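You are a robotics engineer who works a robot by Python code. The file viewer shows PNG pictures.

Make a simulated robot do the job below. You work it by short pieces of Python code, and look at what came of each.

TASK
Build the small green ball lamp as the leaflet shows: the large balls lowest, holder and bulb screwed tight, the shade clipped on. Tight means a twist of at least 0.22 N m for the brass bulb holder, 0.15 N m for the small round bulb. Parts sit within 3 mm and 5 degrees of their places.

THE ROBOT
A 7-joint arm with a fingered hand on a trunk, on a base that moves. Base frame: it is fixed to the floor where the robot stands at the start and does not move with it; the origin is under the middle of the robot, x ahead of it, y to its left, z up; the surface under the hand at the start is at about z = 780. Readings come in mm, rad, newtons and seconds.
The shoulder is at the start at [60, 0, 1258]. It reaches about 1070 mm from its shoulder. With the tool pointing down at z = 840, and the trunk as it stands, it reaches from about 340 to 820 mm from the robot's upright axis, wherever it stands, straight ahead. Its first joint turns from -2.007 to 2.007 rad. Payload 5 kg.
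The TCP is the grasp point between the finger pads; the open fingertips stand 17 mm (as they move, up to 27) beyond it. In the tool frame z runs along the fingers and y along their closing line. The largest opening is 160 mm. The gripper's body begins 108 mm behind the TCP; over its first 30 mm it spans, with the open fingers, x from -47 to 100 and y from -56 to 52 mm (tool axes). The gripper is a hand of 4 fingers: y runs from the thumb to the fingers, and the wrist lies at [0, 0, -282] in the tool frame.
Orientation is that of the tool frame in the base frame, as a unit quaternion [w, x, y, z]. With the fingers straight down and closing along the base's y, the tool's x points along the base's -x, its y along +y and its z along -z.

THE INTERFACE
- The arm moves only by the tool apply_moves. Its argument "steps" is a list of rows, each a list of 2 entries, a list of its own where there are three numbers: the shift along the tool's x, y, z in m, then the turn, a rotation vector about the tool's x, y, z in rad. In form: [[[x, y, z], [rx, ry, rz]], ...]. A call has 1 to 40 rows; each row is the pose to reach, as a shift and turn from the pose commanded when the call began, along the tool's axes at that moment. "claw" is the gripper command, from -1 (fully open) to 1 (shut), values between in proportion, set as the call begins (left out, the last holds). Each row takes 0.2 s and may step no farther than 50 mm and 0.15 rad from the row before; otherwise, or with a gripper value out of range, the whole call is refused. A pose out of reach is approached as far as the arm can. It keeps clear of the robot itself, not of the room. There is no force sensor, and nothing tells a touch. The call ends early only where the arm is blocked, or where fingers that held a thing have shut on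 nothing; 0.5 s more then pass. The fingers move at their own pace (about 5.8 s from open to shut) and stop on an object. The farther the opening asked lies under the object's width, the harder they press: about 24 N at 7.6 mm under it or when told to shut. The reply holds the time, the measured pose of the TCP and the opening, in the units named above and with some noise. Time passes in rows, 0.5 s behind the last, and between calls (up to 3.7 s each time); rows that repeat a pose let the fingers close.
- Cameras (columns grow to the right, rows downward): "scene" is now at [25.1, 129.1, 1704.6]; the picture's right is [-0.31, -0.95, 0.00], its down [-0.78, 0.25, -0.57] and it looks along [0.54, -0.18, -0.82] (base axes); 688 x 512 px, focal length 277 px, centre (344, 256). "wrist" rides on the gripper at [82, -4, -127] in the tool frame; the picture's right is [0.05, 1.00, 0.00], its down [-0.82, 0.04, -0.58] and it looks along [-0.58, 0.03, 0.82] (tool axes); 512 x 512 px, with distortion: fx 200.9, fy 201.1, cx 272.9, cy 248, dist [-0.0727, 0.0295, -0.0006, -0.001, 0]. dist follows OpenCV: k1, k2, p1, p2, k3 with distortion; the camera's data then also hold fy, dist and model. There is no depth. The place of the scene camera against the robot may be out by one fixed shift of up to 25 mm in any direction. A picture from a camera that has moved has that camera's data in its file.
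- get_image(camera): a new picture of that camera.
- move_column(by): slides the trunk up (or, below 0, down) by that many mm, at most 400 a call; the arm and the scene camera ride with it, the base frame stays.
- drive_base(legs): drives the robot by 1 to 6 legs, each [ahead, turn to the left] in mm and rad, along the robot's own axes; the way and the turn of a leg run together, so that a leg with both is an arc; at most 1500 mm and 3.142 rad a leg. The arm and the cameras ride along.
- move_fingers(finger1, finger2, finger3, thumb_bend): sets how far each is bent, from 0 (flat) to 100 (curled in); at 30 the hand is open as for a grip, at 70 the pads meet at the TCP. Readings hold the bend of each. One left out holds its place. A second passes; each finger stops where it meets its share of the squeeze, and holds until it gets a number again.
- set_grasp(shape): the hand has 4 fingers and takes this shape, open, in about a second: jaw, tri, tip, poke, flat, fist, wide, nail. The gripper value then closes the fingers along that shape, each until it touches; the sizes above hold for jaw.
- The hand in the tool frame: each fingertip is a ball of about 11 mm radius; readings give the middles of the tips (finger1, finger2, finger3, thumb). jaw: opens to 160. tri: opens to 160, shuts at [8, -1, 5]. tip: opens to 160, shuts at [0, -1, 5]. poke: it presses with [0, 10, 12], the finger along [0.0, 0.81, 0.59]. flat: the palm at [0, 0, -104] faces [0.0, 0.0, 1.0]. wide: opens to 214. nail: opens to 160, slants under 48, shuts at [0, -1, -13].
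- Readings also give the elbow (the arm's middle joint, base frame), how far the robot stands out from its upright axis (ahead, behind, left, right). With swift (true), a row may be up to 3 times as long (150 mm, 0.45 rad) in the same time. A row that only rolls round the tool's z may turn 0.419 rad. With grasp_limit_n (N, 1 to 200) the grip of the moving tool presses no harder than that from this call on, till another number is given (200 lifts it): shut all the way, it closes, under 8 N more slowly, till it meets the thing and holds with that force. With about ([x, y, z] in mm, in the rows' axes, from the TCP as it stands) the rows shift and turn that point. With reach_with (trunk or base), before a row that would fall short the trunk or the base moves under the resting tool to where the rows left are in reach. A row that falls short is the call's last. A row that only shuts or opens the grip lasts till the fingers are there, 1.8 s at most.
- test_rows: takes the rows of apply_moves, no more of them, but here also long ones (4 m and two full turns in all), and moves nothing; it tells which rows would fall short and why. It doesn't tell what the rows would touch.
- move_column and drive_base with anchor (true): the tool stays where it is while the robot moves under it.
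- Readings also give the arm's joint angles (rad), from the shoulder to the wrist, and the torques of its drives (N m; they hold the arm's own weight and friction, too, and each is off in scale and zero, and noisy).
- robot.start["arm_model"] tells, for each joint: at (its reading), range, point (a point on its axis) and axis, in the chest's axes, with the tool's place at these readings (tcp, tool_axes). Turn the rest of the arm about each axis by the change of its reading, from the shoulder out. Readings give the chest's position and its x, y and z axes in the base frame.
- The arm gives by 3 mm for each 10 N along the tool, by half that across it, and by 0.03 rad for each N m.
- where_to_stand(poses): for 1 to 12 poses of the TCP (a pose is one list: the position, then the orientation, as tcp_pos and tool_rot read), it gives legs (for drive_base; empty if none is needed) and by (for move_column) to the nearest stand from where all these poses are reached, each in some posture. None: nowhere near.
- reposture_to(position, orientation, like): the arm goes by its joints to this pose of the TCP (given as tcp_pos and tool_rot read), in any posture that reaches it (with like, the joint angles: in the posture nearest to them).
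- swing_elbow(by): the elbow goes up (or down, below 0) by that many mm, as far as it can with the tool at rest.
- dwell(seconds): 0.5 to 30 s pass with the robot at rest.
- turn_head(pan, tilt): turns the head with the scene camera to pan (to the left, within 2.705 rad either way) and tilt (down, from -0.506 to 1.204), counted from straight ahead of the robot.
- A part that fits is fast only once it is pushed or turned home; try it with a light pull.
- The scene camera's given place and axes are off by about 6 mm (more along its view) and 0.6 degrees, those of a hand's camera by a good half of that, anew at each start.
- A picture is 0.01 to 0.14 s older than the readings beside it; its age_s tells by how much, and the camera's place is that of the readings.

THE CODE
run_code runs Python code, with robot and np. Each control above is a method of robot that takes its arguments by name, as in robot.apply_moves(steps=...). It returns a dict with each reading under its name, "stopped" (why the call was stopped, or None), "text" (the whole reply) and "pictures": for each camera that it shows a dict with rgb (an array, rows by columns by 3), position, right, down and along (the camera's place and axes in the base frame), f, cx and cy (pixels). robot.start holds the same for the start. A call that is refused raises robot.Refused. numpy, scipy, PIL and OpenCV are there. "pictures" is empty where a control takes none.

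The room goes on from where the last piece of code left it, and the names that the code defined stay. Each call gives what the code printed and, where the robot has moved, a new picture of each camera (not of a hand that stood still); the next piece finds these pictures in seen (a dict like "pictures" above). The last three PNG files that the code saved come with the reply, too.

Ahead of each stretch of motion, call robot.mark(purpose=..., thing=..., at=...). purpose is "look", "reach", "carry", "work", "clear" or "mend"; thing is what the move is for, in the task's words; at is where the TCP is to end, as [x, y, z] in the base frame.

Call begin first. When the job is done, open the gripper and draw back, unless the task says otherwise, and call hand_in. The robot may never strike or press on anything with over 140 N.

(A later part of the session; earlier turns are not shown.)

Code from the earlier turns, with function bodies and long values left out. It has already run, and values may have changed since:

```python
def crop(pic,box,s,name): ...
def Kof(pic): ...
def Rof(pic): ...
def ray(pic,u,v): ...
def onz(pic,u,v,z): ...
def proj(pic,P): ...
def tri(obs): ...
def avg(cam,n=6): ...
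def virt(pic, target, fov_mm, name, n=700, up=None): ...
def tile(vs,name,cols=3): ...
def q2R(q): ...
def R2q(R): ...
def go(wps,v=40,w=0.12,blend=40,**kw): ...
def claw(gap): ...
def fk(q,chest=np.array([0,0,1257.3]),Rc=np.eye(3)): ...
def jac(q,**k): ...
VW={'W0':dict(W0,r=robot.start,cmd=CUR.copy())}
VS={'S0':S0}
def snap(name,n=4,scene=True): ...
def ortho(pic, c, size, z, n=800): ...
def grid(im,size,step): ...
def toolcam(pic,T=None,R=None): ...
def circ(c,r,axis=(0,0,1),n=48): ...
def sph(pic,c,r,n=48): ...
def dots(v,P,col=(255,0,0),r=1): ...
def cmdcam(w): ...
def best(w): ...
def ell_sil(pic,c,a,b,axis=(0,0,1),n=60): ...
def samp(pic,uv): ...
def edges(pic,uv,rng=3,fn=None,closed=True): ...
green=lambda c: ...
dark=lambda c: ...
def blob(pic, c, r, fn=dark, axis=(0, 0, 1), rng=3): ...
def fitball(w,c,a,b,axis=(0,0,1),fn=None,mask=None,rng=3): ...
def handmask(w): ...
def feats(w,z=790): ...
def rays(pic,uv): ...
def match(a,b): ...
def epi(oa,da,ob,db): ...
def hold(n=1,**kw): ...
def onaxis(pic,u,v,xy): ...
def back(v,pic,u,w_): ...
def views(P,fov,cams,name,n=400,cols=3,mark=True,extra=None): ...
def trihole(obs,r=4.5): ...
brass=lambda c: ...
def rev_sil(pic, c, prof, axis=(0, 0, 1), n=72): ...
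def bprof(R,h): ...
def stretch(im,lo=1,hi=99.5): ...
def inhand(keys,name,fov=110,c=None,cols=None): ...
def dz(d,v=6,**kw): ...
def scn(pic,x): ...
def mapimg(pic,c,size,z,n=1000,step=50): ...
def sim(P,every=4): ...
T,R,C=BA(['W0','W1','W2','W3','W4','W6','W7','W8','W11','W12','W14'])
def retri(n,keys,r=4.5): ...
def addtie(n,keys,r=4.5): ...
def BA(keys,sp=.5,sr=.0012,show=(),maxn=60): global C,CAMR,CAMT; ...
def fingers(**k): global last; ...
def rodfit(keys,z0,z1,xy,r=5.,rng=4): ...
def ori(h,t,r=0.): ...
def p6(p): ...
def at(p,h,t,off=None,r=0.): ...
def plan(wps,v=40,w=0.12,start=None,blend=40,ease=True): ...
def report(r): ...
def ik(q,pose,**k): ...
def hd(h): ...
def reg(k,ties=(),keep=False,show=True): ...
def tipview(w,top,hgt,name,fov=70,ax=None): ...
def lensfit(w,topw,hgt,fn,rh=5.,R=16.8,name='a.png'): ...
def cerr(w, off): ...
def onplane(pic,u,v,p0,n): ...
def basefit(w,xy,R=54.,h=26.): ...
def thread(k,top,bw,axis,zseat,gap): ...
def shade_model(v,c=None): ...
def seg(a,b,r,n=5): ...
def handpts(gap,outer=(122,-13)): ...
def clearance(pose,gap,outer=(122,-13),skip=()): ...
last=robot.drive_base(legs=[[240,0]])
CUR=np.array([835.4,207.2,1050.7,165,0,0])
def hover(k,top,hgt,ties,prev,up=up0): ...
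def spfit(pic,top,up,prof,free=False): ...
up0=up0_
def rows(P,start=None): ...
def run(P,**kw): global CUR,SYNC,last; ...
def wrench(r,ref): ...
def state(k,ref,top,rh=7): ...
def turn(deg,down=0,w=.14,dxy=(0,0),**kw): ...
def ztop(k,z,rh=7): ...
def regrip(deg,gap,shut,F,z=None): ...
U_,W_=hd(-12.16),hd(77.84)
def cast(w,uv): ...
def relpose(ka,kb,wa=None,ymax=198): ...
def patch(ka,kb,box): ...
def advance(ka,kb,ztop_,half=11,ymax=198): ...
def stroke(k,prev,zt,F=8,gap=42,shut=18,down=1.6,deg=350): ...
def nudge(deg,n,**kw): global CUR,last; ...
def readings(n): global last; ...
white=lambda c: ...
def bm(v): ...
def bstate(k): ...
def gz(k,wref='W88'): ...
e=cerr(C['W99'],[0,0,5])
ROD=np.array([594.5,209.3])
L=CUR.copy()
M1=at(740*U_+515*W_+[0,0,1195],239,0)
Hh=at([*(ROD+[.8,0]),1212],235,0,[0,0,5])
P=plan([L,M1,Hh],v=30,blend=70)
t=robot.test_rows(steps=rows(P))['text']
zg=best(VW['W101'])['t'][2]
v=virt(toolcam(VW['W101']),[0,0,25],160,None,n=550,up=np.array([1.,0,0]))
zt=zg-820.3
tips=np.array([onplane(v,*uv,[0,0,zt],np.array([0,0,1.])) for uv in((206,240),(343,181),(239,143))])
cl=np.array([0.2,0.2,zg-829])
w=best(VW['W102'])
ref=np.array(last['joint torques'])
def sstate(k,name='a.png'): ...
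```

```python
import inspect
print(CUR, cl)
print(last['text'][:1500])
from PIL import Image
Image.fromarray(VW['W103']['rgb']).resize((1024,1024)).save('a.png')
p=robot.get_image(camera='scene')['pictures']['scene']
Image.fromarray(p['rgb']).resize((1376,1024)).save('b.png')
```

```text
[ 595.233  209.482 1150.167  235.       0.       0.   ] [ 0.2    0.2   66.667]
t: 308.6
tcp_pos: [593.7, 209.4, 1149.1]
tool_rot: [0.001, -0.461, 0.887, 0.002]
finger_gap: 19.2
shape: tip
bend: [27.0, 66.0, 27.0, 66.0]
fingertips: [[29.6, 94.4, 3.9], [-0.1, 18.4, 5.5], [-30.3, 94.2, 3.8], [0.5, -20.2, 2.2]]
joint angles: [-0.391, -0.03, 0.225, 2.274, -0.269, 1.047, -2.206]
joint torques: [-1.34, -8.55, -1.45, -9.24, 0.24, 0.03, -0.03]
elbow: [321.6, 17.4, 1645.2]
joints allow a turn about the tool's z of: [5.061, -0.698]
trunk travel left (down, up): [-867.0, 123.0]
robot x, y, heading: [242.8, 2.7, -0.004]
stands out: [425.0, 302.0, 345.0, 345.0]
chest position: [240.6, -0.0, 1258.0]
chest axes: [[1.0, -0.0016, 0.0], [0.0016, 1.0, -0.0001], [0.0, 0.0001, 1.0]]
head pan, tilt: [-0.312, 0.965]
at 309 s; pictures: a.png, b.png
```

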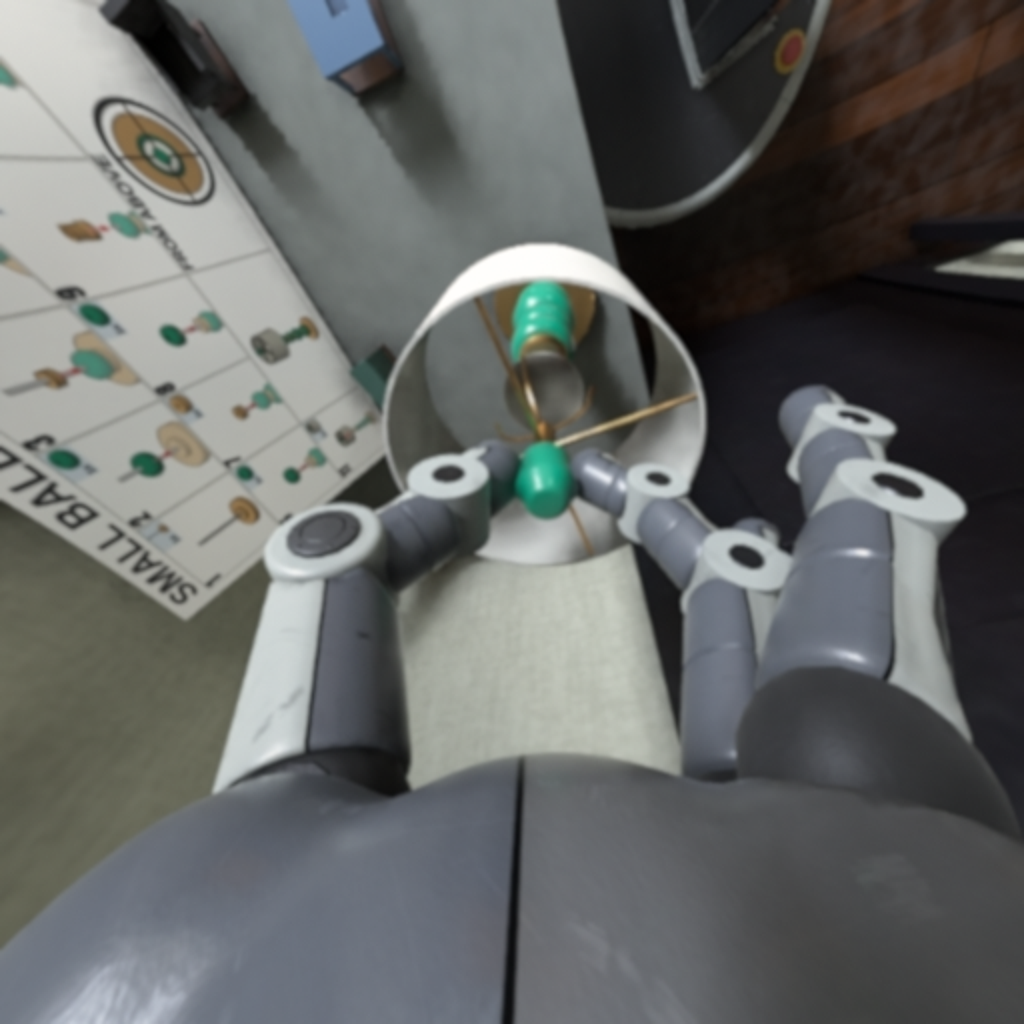

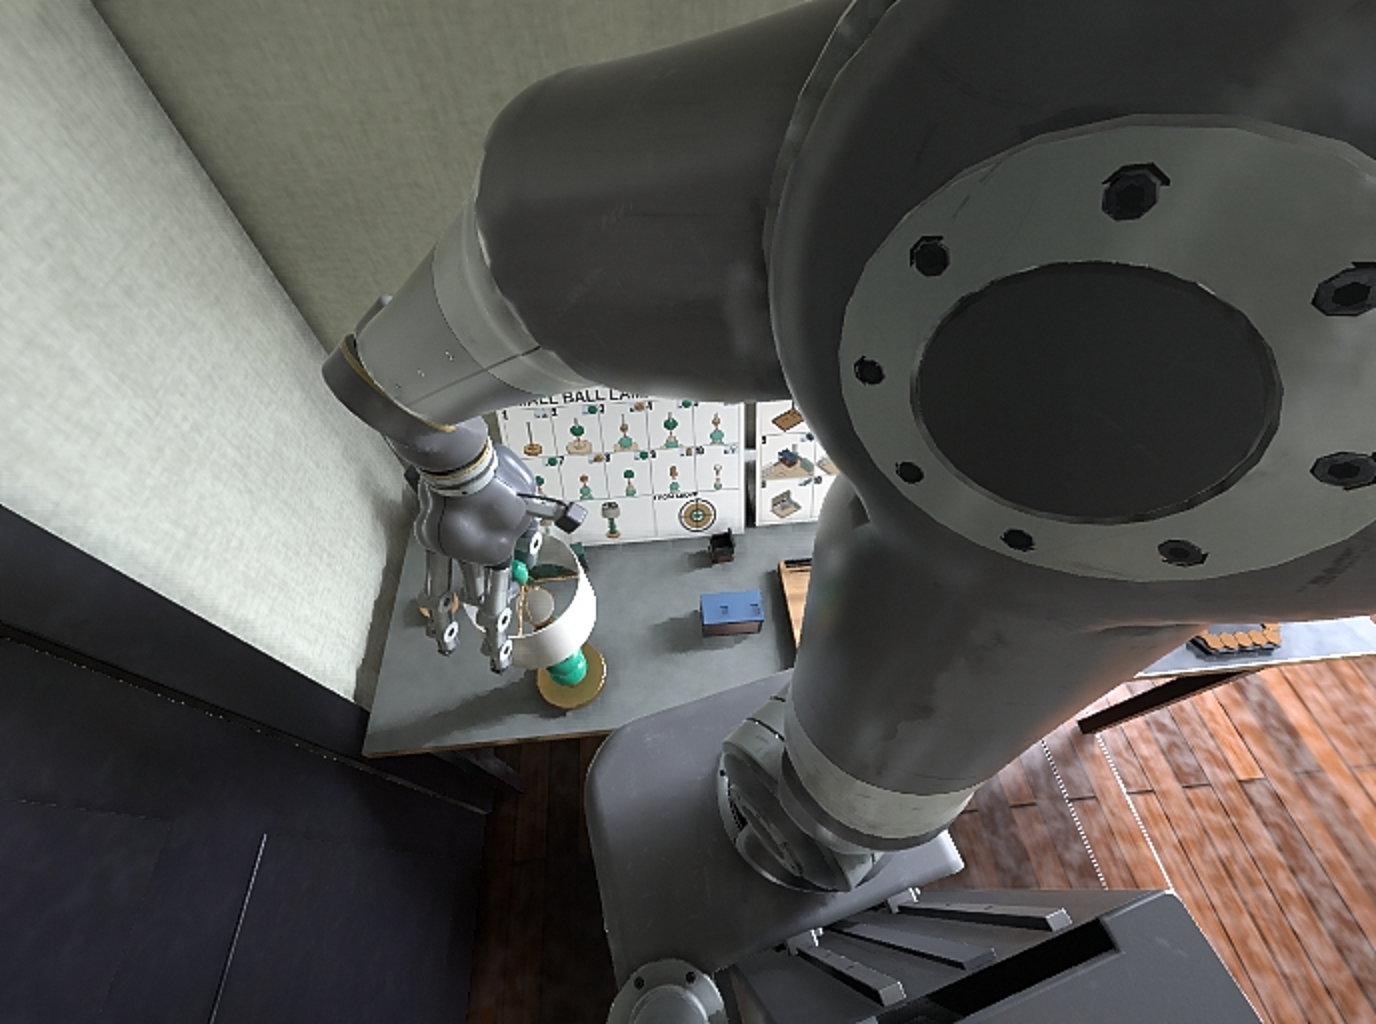

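```python
robot.mark(purpose='work',thing='shade',at=[595.2,209.5,1126])
dz(-12,v=10)
snap('W104');sstate('W104')
inhand(['W103','W104'],'c.png',50,c=np.array([0,0,55.]))
```

```text
# 137 t 309.5 stop None cmd [ 595.233  209.482 1138.167  235.       0.       0.   ] err [-2.333  0.618 -2.467] rot [ 0.005 -0.002 -0.001] gap 19.2
   q [-0.391, -0.009, 0.227, 2.286, -0.262, 1.007, -2.187] tq [-0.48, -9.62, -1.56, -8.11, 0.15, 0.06, 0.0] 
   tips [[29.6, 94.4, 3.9], [-0.1, 18.4, 5.5], [-30.3, 94.2, 3.8], [0.5, -20.2, 2.2]]
  snap W104 cam in tool [  79.68    -5.386 -129.041] [-0.489 -0.465  1.467]
   >> W104 z 1137.2 z-cmd -0.92 Fz 0.6 bulb in tool [ 0.691  0.381 77.738] pred [ 1.134 -0.864 77.738] knob px [-0.037  0.016]
at 310 s; pictures: scene, wrist, c.png
```

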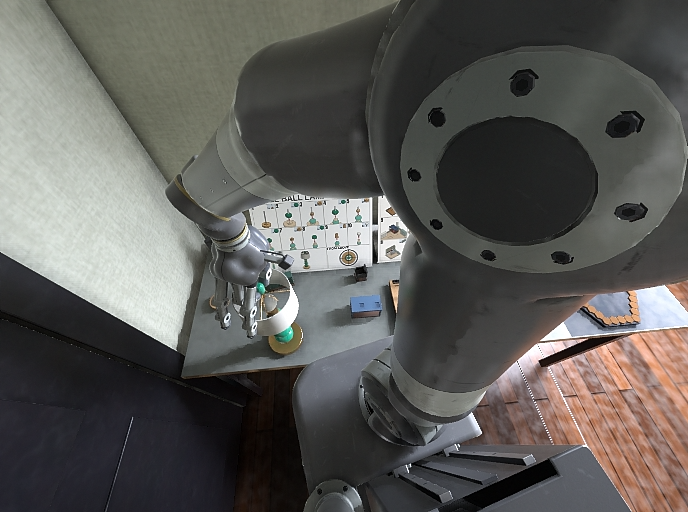

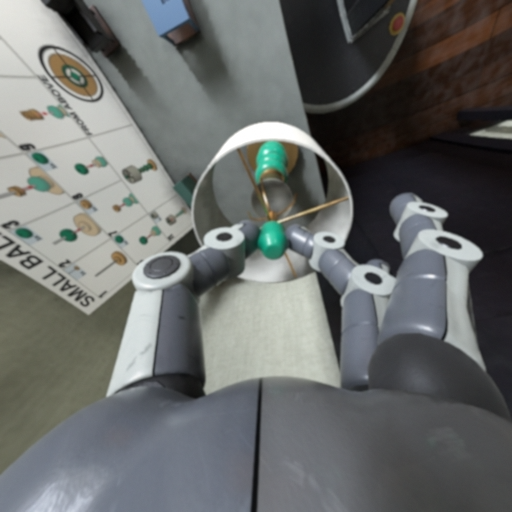

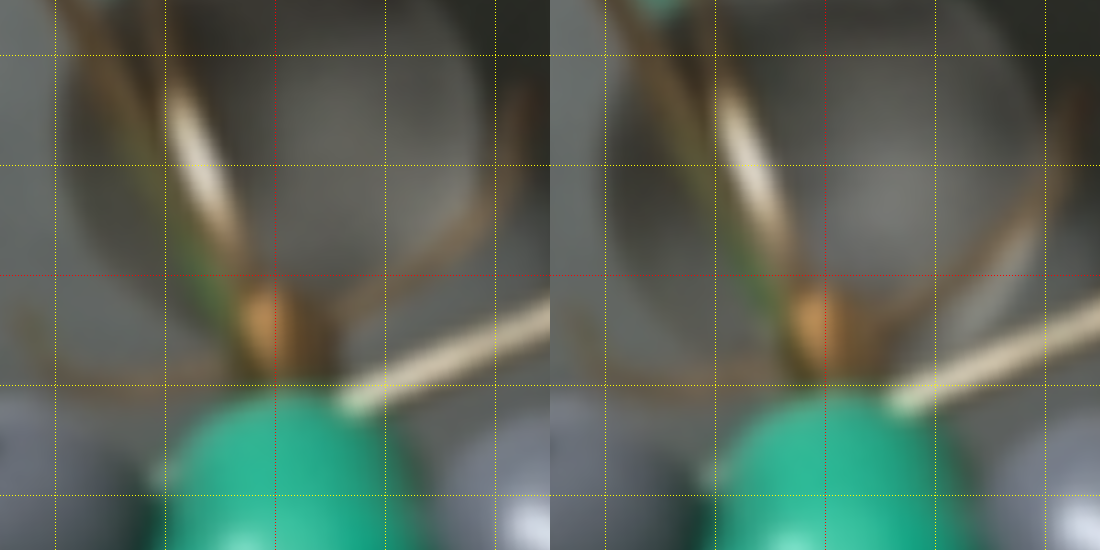

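```python
dz(-8,v=8)
snap('W105');sstate('W105')
inhand(['W104','W105'],'c.png',80,c=np.array([0,0,55.]))
```

```text
# 138 t 310.4 stop None cmd [ 595.233  209.482 1130.167  235.       0.       0.   ] err [-0.733  0.418  0.233] rot [ 0.005 -0.002 -0.001] gap 19.2
   q [-0.391, 0.003, 0.227, 2.297, -0.258, 0.981, -2.176] tq [-0.61, -8.55, -0.93, -8.45, 0.22, 0.14, 0.13] 
   tips [[29.6, 94.4, 3.9], [-0.1, 18.4, 5.5], [-30.3, 94.2, 3.8], [0.5, -20.2, 2.2]]
  snap W105 cam in tool [  81.654   -4.689 -126.251] [-0.49  -0.462  1.466]
   >> W105 z 1130.2 z-cmd 0.01 Fz 1.4 bulb in tool [ 0.608  0.491 70.68 ] pred [ 0.5   -0.167 70.68 ] knob px [-0.038  0.021]
at 310 s; pictures: scene, wrist, c.png
```

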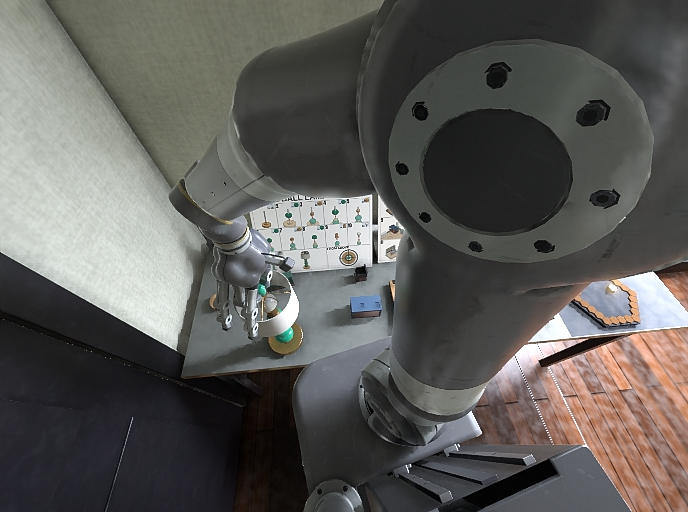

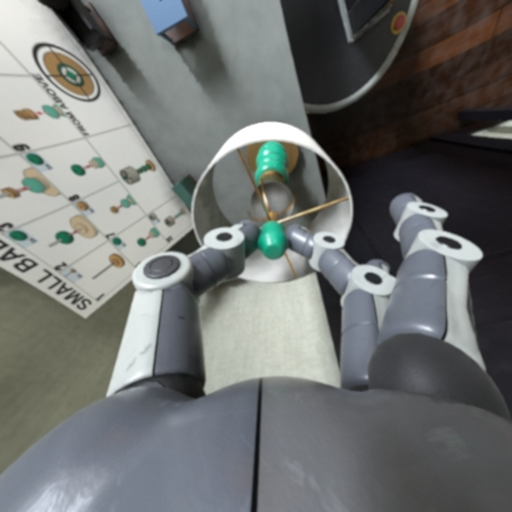

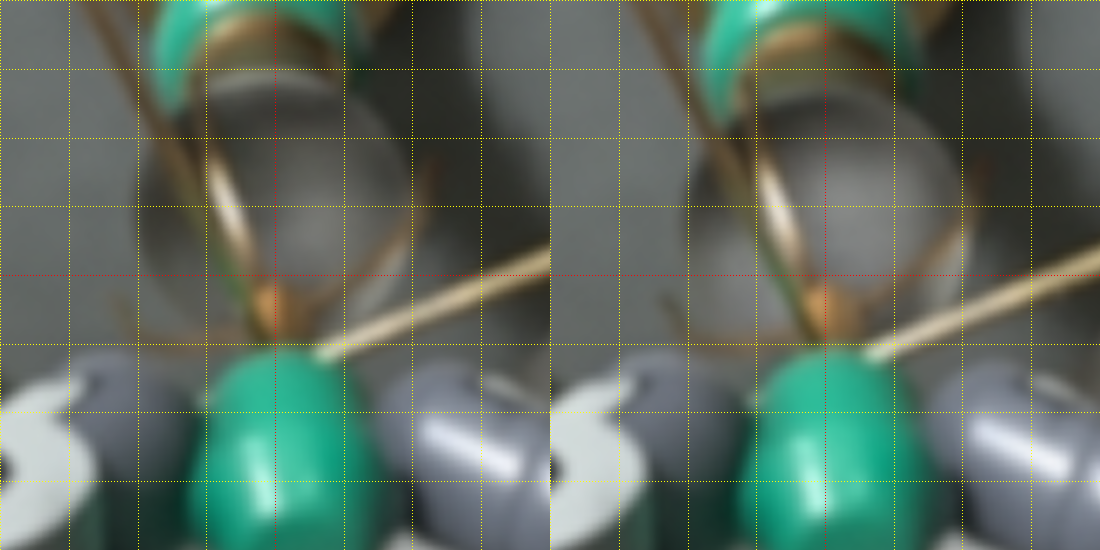

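```python
dz(-5,v=6)
snap('W106');sstate('W106')
inhand(['W105','W106'],'c.png',80,c=np.array([0,0,55.]))
```

```text
# 139 t 311.4 stop None cmd [ 595.233  209.482 1125.167  235.       0.       0.   ] err [ 0.467 -0.482 -0.867] rot [ 0.007 -0.001 -0.001] gap 19.2
   q [-0.391, 0.012, 0.227, 2.302, -0.255, 0.963, -2.171] tq [-0.68, -8.76, -1.12, -8.76, 0.18, 0.31, -0.01] 
   tips [[29.6, 94.4, 3.9], [-0.1, 18.4, 5.5], [-30.3, 94.2, 3.8], [0.5, -20.2, 2.2]]
  snap W106 cam in tool [  81.794   -2.692 -127.629] [-0.488 -0.462  1.466]
   >> W106 z 1125.0 z-cmd -0.16 Fz 0.6 bulb in tool [ 0.451  0.884 65.505] pred [ 0.542  0.287 65.505] knob px [-0.174  0.006]
at 311 s; pictures: scene, wrist, c.png
```

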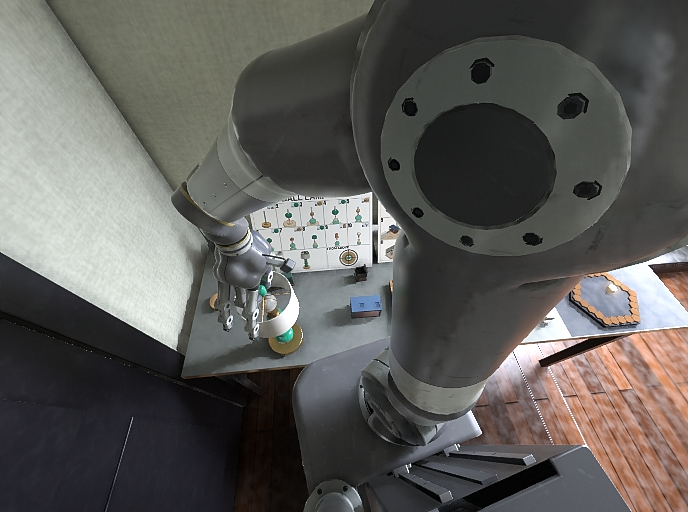

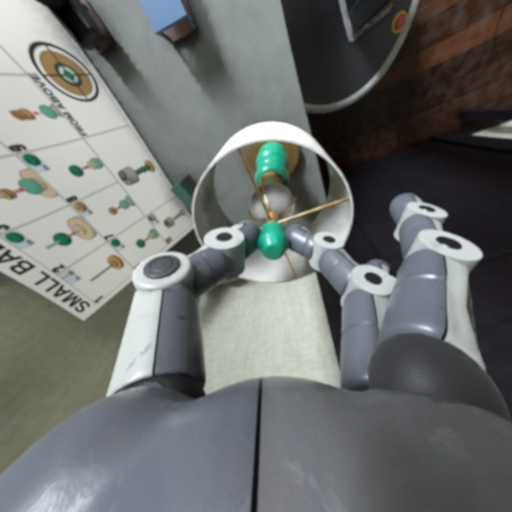

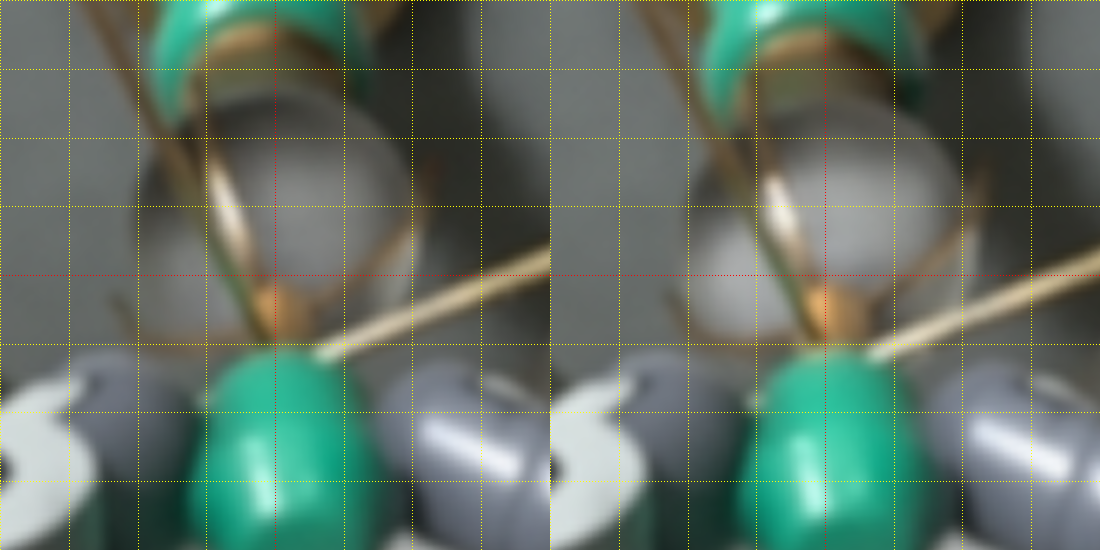

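```python
dz(-4,v=6)
snap('W107');sstate('W107')
inhand(['W105','W106','W107'],'c.png',80,c=np.array([0,0,55.]))
```

```text
# 140 t 312.0 stop None cmd [ 595.233  209.482 1121.167  235.       0.       0.   ] err [-0.933 -0.582  1.233] rot [ 0.005 -0.002 -0.001] gap 19.0
   q [-0.391, 0.016, 0.227, 2.304, -0.255, 0.956, -2.166] tq [-2.04, -7.27, -0.35, -6.64, 0.52, 0.72, -0.03] 
   tips [[29.6, 94.4, 3.9], [-0.1, 18.4, 5.5], [-30.3, 94.2, 3.8], [0.5, -20.2, 2.2]]
  snap W107 cam in tool [  80.811   -4.47  -129.246] [-0.491 -0.463  1.467]
   >> W107 z 1123.8 z-cmd 2.61 Fz 6.2 bulb in tool [ 0.367  0.838 64.273] pred [ 0.284  0.332 64.273] knob px [-0.282  0.237]
at 312 s; pictures: scene, wrist, c.png
```

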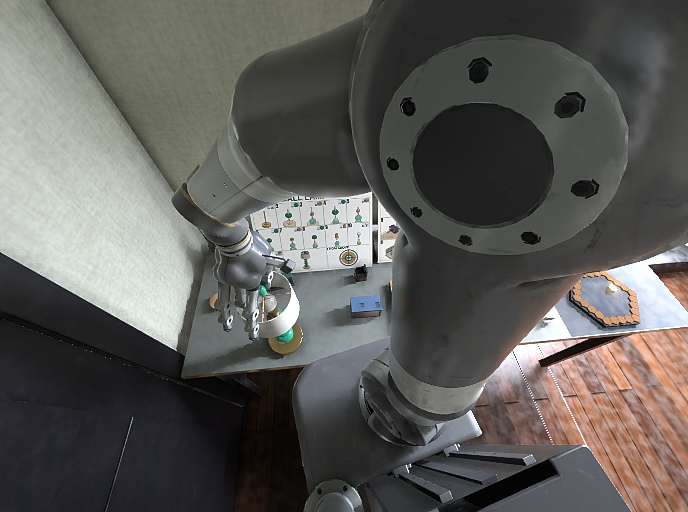

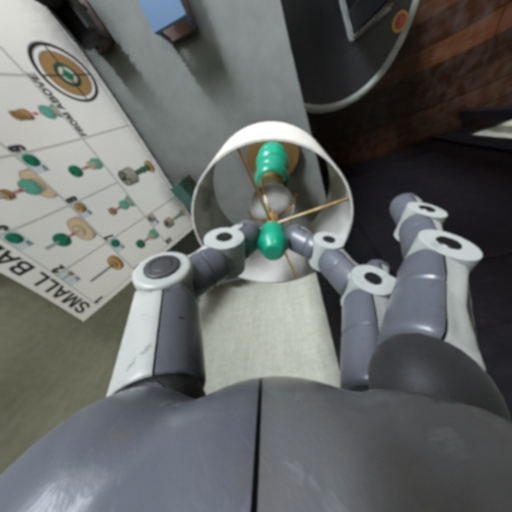

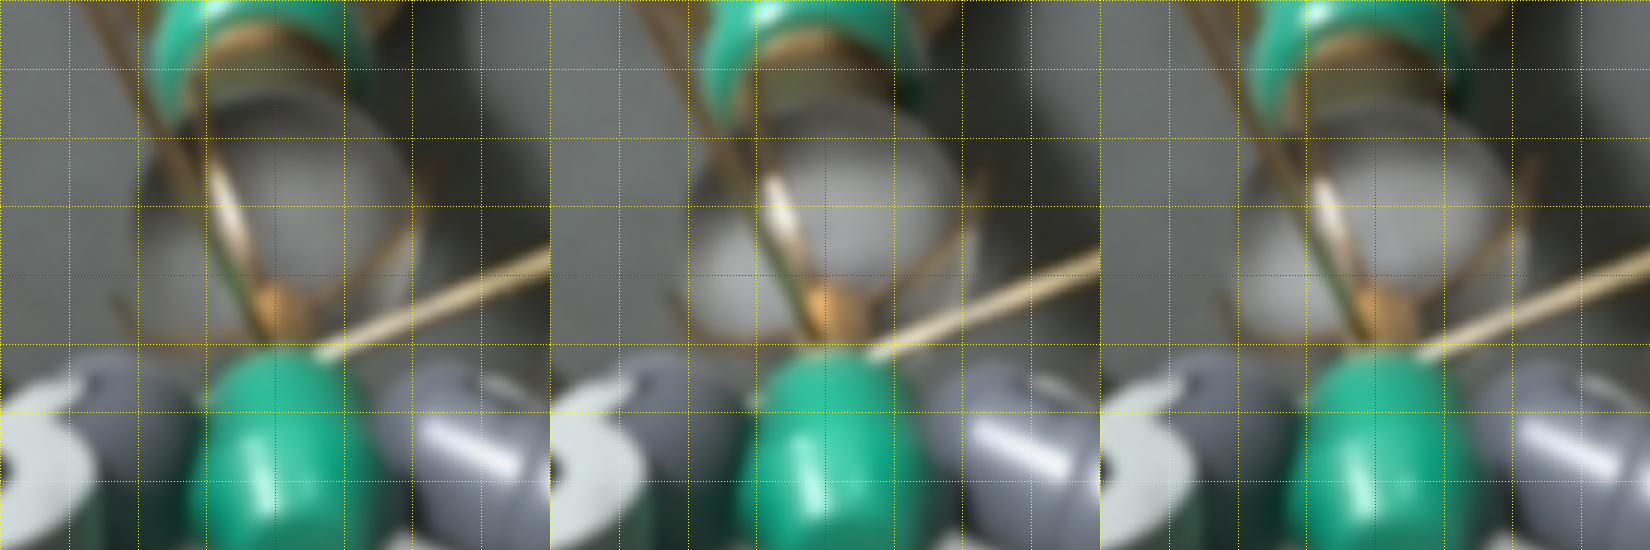

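```python
dz(-3,v=5)
snap('W108');sstate('W108')
inhand(['W106','W107','W108'],'c.png',80,c=np.array([0,0,55.]))
```

```text
# 141 t 312.4 stop None cmd [ 595.233  209.482 1118.167  235.       0.       0.   ] err [-0.633 -1.082  4.333] rot [ 0.007 -0.001 -0.001] gap 19.5
   q [-0.391, 0.017, 0.227, 2.304, -0.253, 0.953, -2.164] tq [-1.07, -4.64, -0.36, -5.29, 0.73, 0.25, 0.04] 
   tips [[29.6, 94.4, 3.9], [-0.1, 18.4, 5.5], [-30.3, 94.2, 3.8], [0.5, -20.2, 2.2]]
  snap W108 cam in tool [  81.38    -3.623 -128.13 ] [-0.488 -0.466  1.466]
   >> W108 z 1123.5 z-cmd 5.29 Fz 11.8 bulb in tool [ 0.266  1.265 63.954] pred [ 0.151  0.401 63.954] knob px [-0.342  0.579]
at 312 s; pictures: scene, wrist, c.png
```

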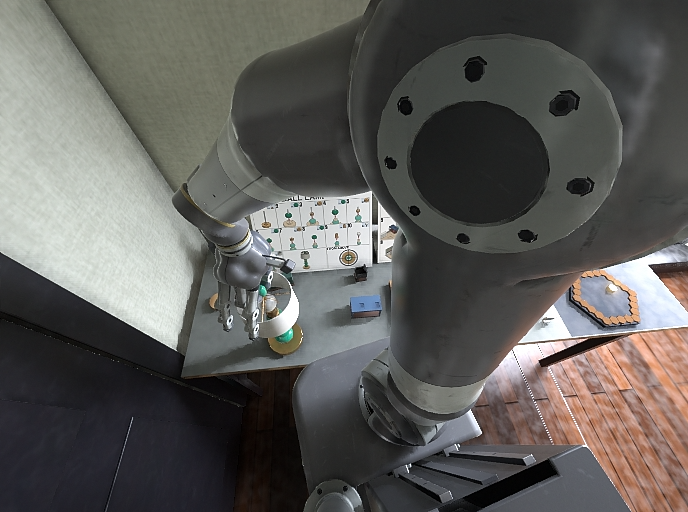

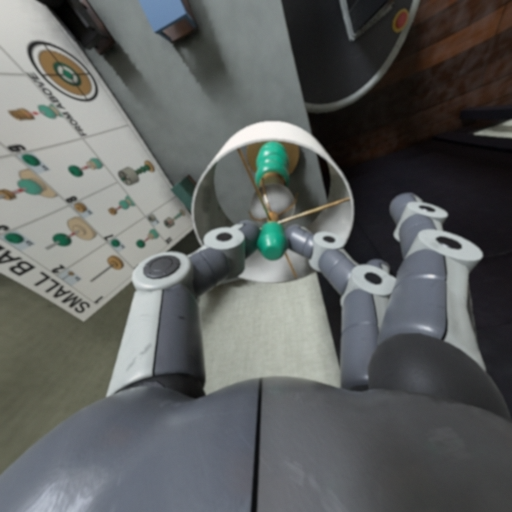

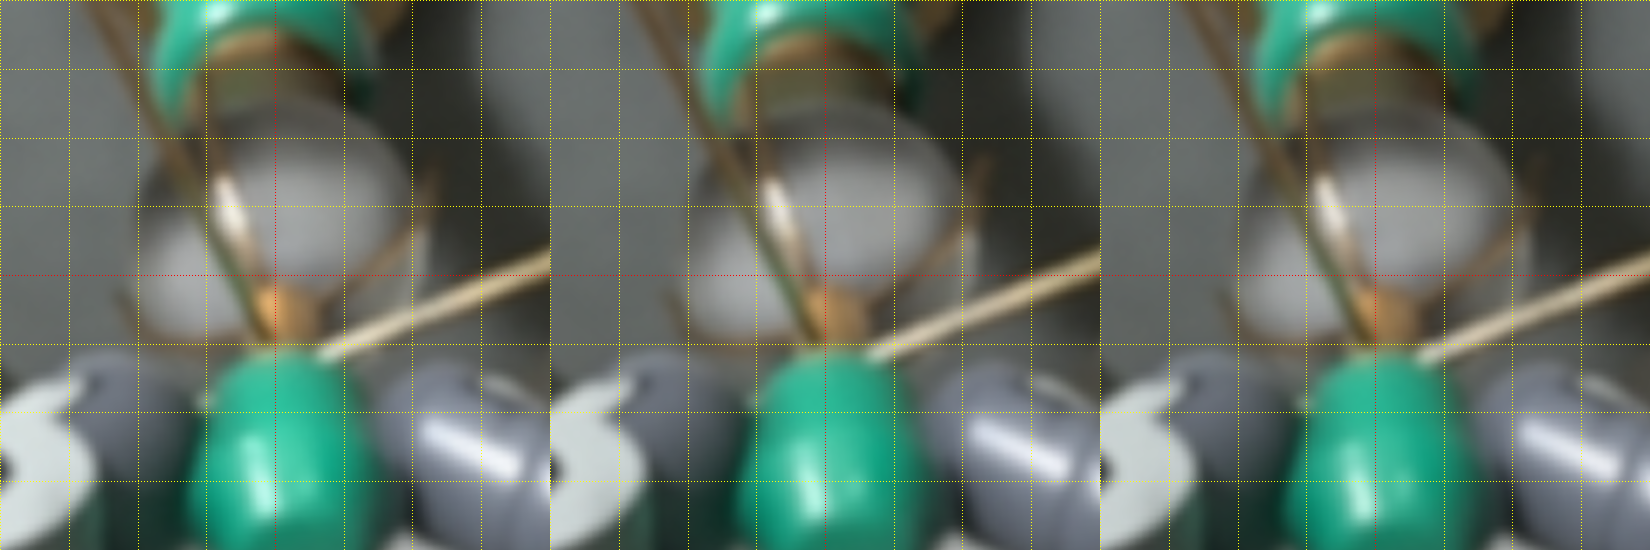

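```python
ks=['W103','W104','W105','W106','W107','W108']
ims=[]
for k in ks:
    a=VW[k]['rgb'][165:245,232:312].astype(float)
    a=np.clip((a/255)**0.7*300,0,255).astype(np.uint8)
    ims.append(np.array(Image.fromarray(a).resize((560,560),Image.BICUBIC)))
tile(ims,'c.png',3)
for k in ks:
    print(k,'rim top',patch('W102',k,(245,116,300,145)),'rim right',patch('W102',k,(335,185,360,215)),'rim bot',patch('W102',k,(275,262,305,288)),'hub',patch('W102',k,(266,210,280,222)))
```

```text
W103 rim top [0.111 0.109] rim right [ 0.033 -0.018] rim bot [ 0.379 -0.058] hub [ 0.103 -0.018]
W104 rim top [0.201 0.097] rim right [ 0.051 -0.015] rim bot [0.489 0.015] hub [0.423 0.045]
W105 rim top [0.254 0.2  ] rim right [ 0.005 -0.01 ] rim bot [0.344 0.014] hub [0.888 0.06 ]
W106 rim top [ 1.098 -0.053] rim right [0.682 0.389] rim bot [0.528 0.009] hub [ 1.522 -0.033]
W107 rim top [ 0.72  -0.294] rim right [0.529 0.322] rim bot [0.61  0.015] hub [ 1.717 -0.045]
W108 rim top [ 1.385 -0.393] rim right [1.076 0.737] rim bot [0.751 0.205] hub [13.306 -1.413]
at 312 s; pictures: c.png
```

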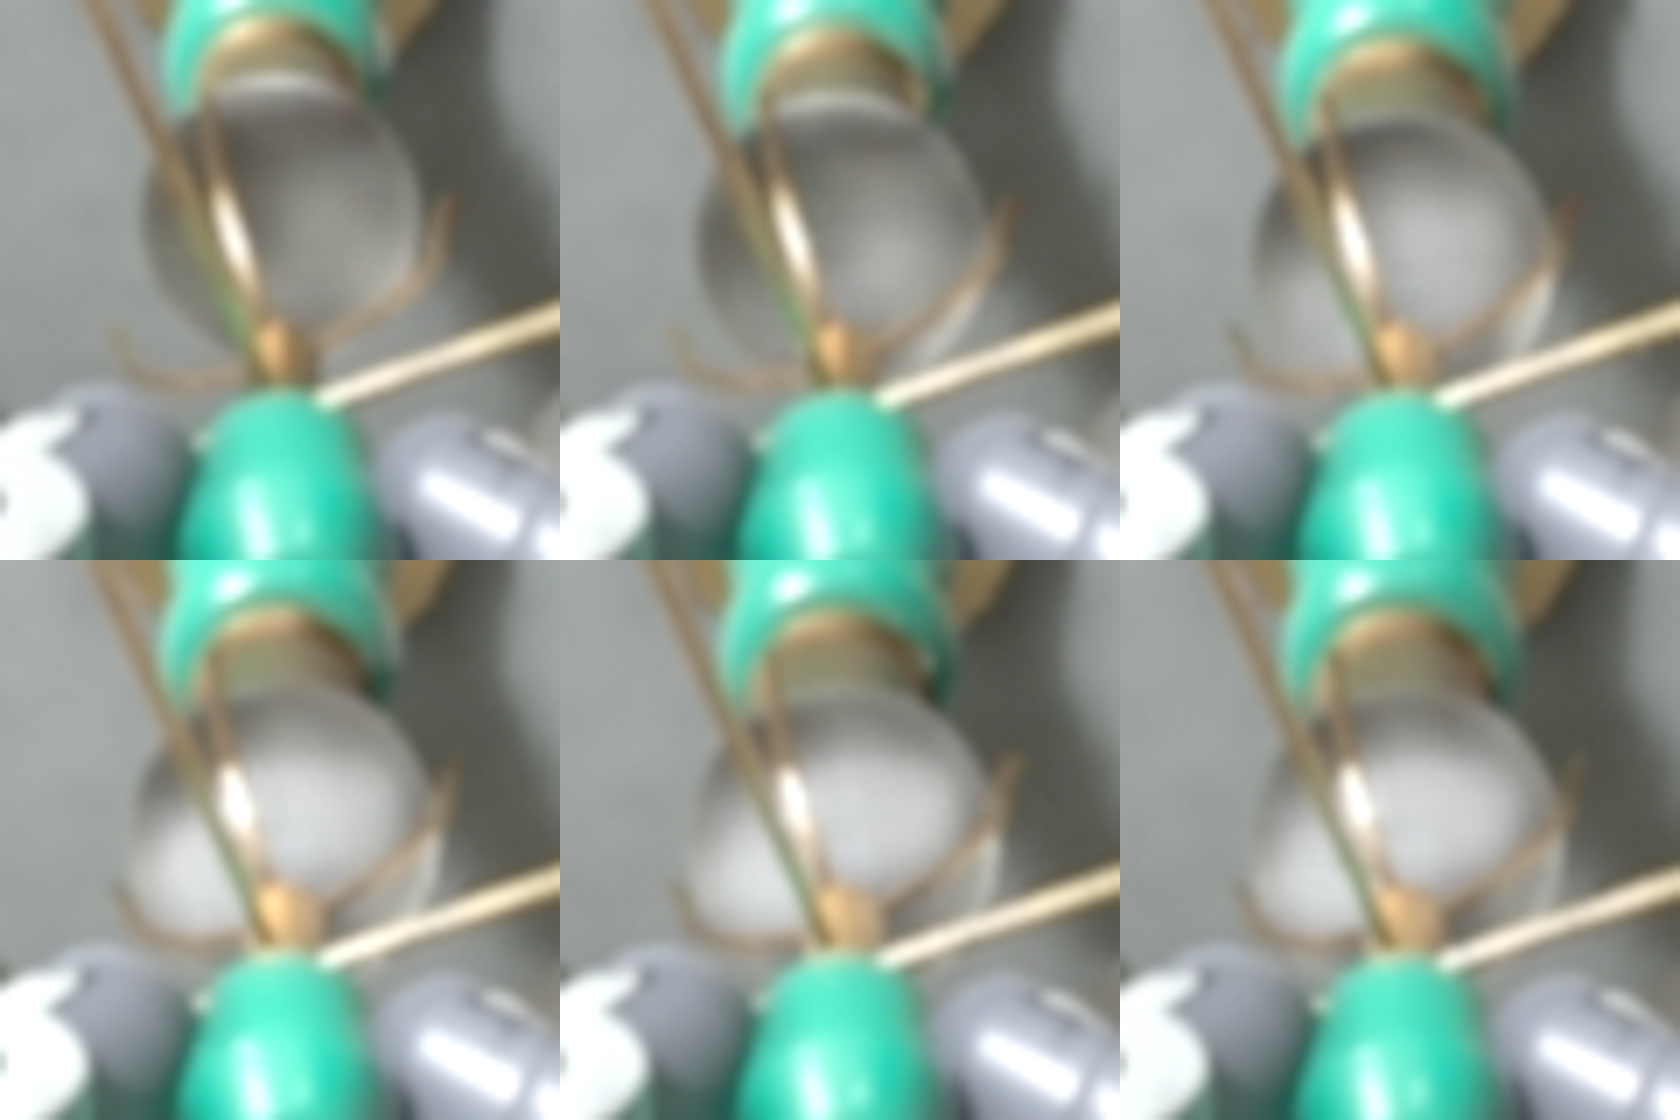

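```python
wa=best(VW['W106'])
for k in ['W104','W105','W107','W108']:
    w,x,e=relpose('W106',k,wa,ymax=110)
    print(k,'cmd dz',(VW[k]['cmd'][2]-VW['W106']['cmd'][2]).round(2),'x',x,'e',round(e,3))
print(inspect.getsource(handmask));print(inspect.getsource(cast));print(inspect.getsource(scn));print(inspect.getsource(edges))
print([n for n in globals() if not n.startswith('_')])
```

```text
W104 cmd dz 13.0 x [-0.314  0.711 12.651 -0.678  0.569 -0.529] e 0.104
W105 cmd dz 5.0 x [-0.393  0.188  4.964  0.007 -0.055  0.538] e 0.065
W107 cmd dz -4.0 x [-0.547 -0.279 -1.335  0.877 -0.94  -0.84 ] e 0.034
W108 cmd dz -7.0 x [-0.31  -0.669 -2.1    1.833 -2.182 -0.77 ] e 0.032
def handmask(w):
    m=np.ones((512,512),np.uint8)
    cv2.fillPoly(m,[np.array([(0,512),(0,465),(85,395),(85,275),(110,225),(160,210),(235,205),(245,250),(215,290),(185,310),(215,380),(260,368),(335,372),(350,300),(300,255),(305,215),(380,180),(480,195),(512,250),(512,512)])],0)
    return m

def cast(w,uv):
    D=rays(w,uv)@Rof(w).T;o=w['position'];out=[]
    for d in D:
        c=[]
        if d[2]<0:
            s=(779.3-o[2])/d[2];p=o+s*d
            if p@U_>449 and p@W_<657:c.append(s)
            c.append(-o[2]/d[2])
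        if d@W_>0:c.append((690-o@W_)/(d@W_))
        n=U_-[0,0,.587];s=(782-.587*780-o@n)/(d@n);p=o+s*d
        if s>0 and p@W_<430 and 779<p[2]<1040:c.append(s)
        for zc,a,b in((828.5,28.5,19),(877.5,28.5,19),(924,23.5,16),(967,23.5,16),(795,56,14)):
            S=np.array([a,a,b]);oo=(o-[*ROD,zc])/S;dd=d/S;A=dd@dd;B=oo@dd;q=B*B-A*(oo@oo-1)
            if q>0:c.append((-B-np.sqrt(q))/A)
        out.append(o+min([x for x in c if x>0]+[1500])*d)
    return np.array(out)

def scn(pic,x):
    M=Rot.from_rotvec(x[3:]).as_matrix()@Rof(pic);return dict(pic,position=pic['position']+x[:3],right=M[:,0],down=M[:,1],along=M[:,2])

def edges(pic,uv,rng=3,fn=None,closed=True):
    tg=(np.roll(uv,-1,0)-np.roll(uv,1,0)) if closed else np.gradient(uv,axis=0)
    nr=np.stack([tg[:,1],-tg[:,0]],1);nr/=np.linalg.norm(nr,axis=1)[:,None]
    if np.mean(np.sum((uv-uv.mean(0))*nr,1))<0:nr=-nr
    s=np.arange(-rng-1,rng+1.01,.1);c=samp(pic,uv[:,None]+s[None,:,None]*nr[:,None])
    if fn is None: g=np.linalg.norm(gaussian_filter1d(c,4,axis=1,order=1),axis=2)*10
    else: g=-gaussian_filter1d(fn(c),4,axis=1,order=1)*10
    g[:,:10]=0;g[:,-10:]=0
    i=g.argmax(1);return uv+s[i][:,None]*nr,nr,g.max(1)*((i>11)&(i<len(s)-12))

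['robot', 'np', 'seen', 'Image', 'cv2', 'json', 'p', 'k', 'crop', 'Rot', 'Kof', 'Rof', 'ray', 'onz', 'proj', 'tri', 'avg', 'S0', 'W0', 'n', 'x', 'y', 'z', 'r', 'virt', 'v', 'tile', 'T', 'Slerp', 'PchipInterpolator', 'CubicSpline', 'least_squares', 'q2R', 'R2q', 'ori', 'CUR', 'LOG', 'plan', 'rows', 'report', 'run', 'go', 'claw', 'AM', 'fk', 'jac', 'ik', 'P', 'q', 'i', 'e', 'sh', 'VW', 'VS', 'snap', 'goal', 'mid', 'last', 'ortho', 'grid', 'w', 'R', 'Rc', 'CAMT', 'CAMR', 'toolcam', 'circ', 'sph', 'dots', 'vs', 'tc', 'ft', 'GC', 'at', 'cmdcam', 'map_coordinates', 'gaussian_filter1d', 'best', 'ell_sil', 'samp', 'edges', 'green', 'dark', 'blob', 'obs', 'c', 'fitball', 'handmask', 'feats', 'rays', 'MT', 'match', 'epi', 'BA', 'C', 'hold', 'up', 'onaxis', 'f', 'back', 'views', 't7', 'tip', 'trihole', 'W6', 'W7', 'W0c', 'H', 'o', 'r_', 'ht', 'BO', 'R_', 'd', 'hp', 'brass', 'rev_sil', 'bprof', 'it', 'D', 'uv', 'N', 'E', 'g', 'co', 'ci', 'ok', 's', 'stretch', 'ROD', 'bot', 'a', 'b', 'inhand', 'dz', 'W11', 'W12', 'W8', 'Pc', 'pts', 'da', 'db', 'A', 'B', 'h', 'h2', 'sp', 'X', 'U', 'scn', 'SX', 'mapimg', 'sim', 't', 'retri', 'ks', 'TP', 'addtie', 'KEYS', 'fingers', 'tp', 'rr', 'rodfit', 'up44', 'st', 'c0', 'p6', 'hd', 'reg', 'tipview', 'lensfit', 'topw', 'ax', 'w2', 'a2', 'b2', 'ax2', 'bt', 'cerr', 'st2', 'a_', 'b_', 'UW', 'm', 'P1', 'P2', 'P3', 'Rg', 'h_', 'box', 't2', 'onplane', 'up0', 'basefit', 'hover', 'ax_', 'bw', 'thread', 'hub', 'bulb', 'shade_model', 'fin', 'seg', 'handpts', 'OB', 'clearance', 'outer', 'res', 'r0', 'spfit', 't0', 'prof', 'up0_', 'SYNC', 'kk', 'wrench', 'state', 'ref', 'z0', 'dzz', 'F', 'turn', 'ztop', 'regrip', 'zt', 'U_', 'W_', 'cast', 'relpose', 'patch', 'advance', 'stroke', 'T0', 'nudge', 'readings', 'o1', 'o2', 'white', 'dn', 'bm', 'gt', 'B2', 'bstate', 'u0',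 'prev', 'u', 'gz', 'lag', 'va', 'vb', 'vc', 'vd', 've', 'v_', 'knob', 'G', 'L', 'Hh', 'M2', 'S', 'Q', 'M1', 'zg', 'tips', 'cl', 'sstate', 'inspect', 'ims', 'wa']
at 312 s; pictures: none, as the robot has not moved
```

```python
robot.mark(purpose='work',thing='shade',at=[595.2,209.5,1126.7])
dz(8.5,v=8)
snap('W109');sstate('W109')
w,x,e=relpose('W106','W109',wa,ymax=110);print('cmd dz',(CUR[2]-VW['W106']['cmd'][2]).round(2),x,e)
inhand(['W106','W108','W109'],'c.png',80,c=np.array([0,0,55.]))
```

```text
# 142 t 313.4 stop None cmd [ 595.233  209.482 1126.667  235.       0.       0.   ] err [-0.433 -0.982 -1.267] rot [ 0.003 -0.001 -0.001] gap 18.8
   q [-0.391, 0.012, 0.229, 2.304, -0.255, 0.963, -2.169] tq [-1.74, -9.58, -0.97, -9.09, 0.63, 0.71, 0.12] 
   tips [[29.6, 94.4, 3.9], [0.0, 18.6, 5.0], [-30.3, 94.2, 3.8], [0.1, -20.3, 4.7]]
  snap W109 cam in tool [  82.012   -4.076 -125.725] [-0.492 -0.463  1.466]
   >> W109 z 1124.9 z-cmd -1.75 Fz -1.1 bulb in tool [ 0.053  0.832 65.416] pred [-0.324  0.113 65.416] knob px [-0.941 -0.117]
cmd dz 1.5 [-0.196 -0.109 -0.811 -0.034  0.637 -0.312] 0.03691963384989094
at 313 s; pictures: scene, wrist, c.png
```

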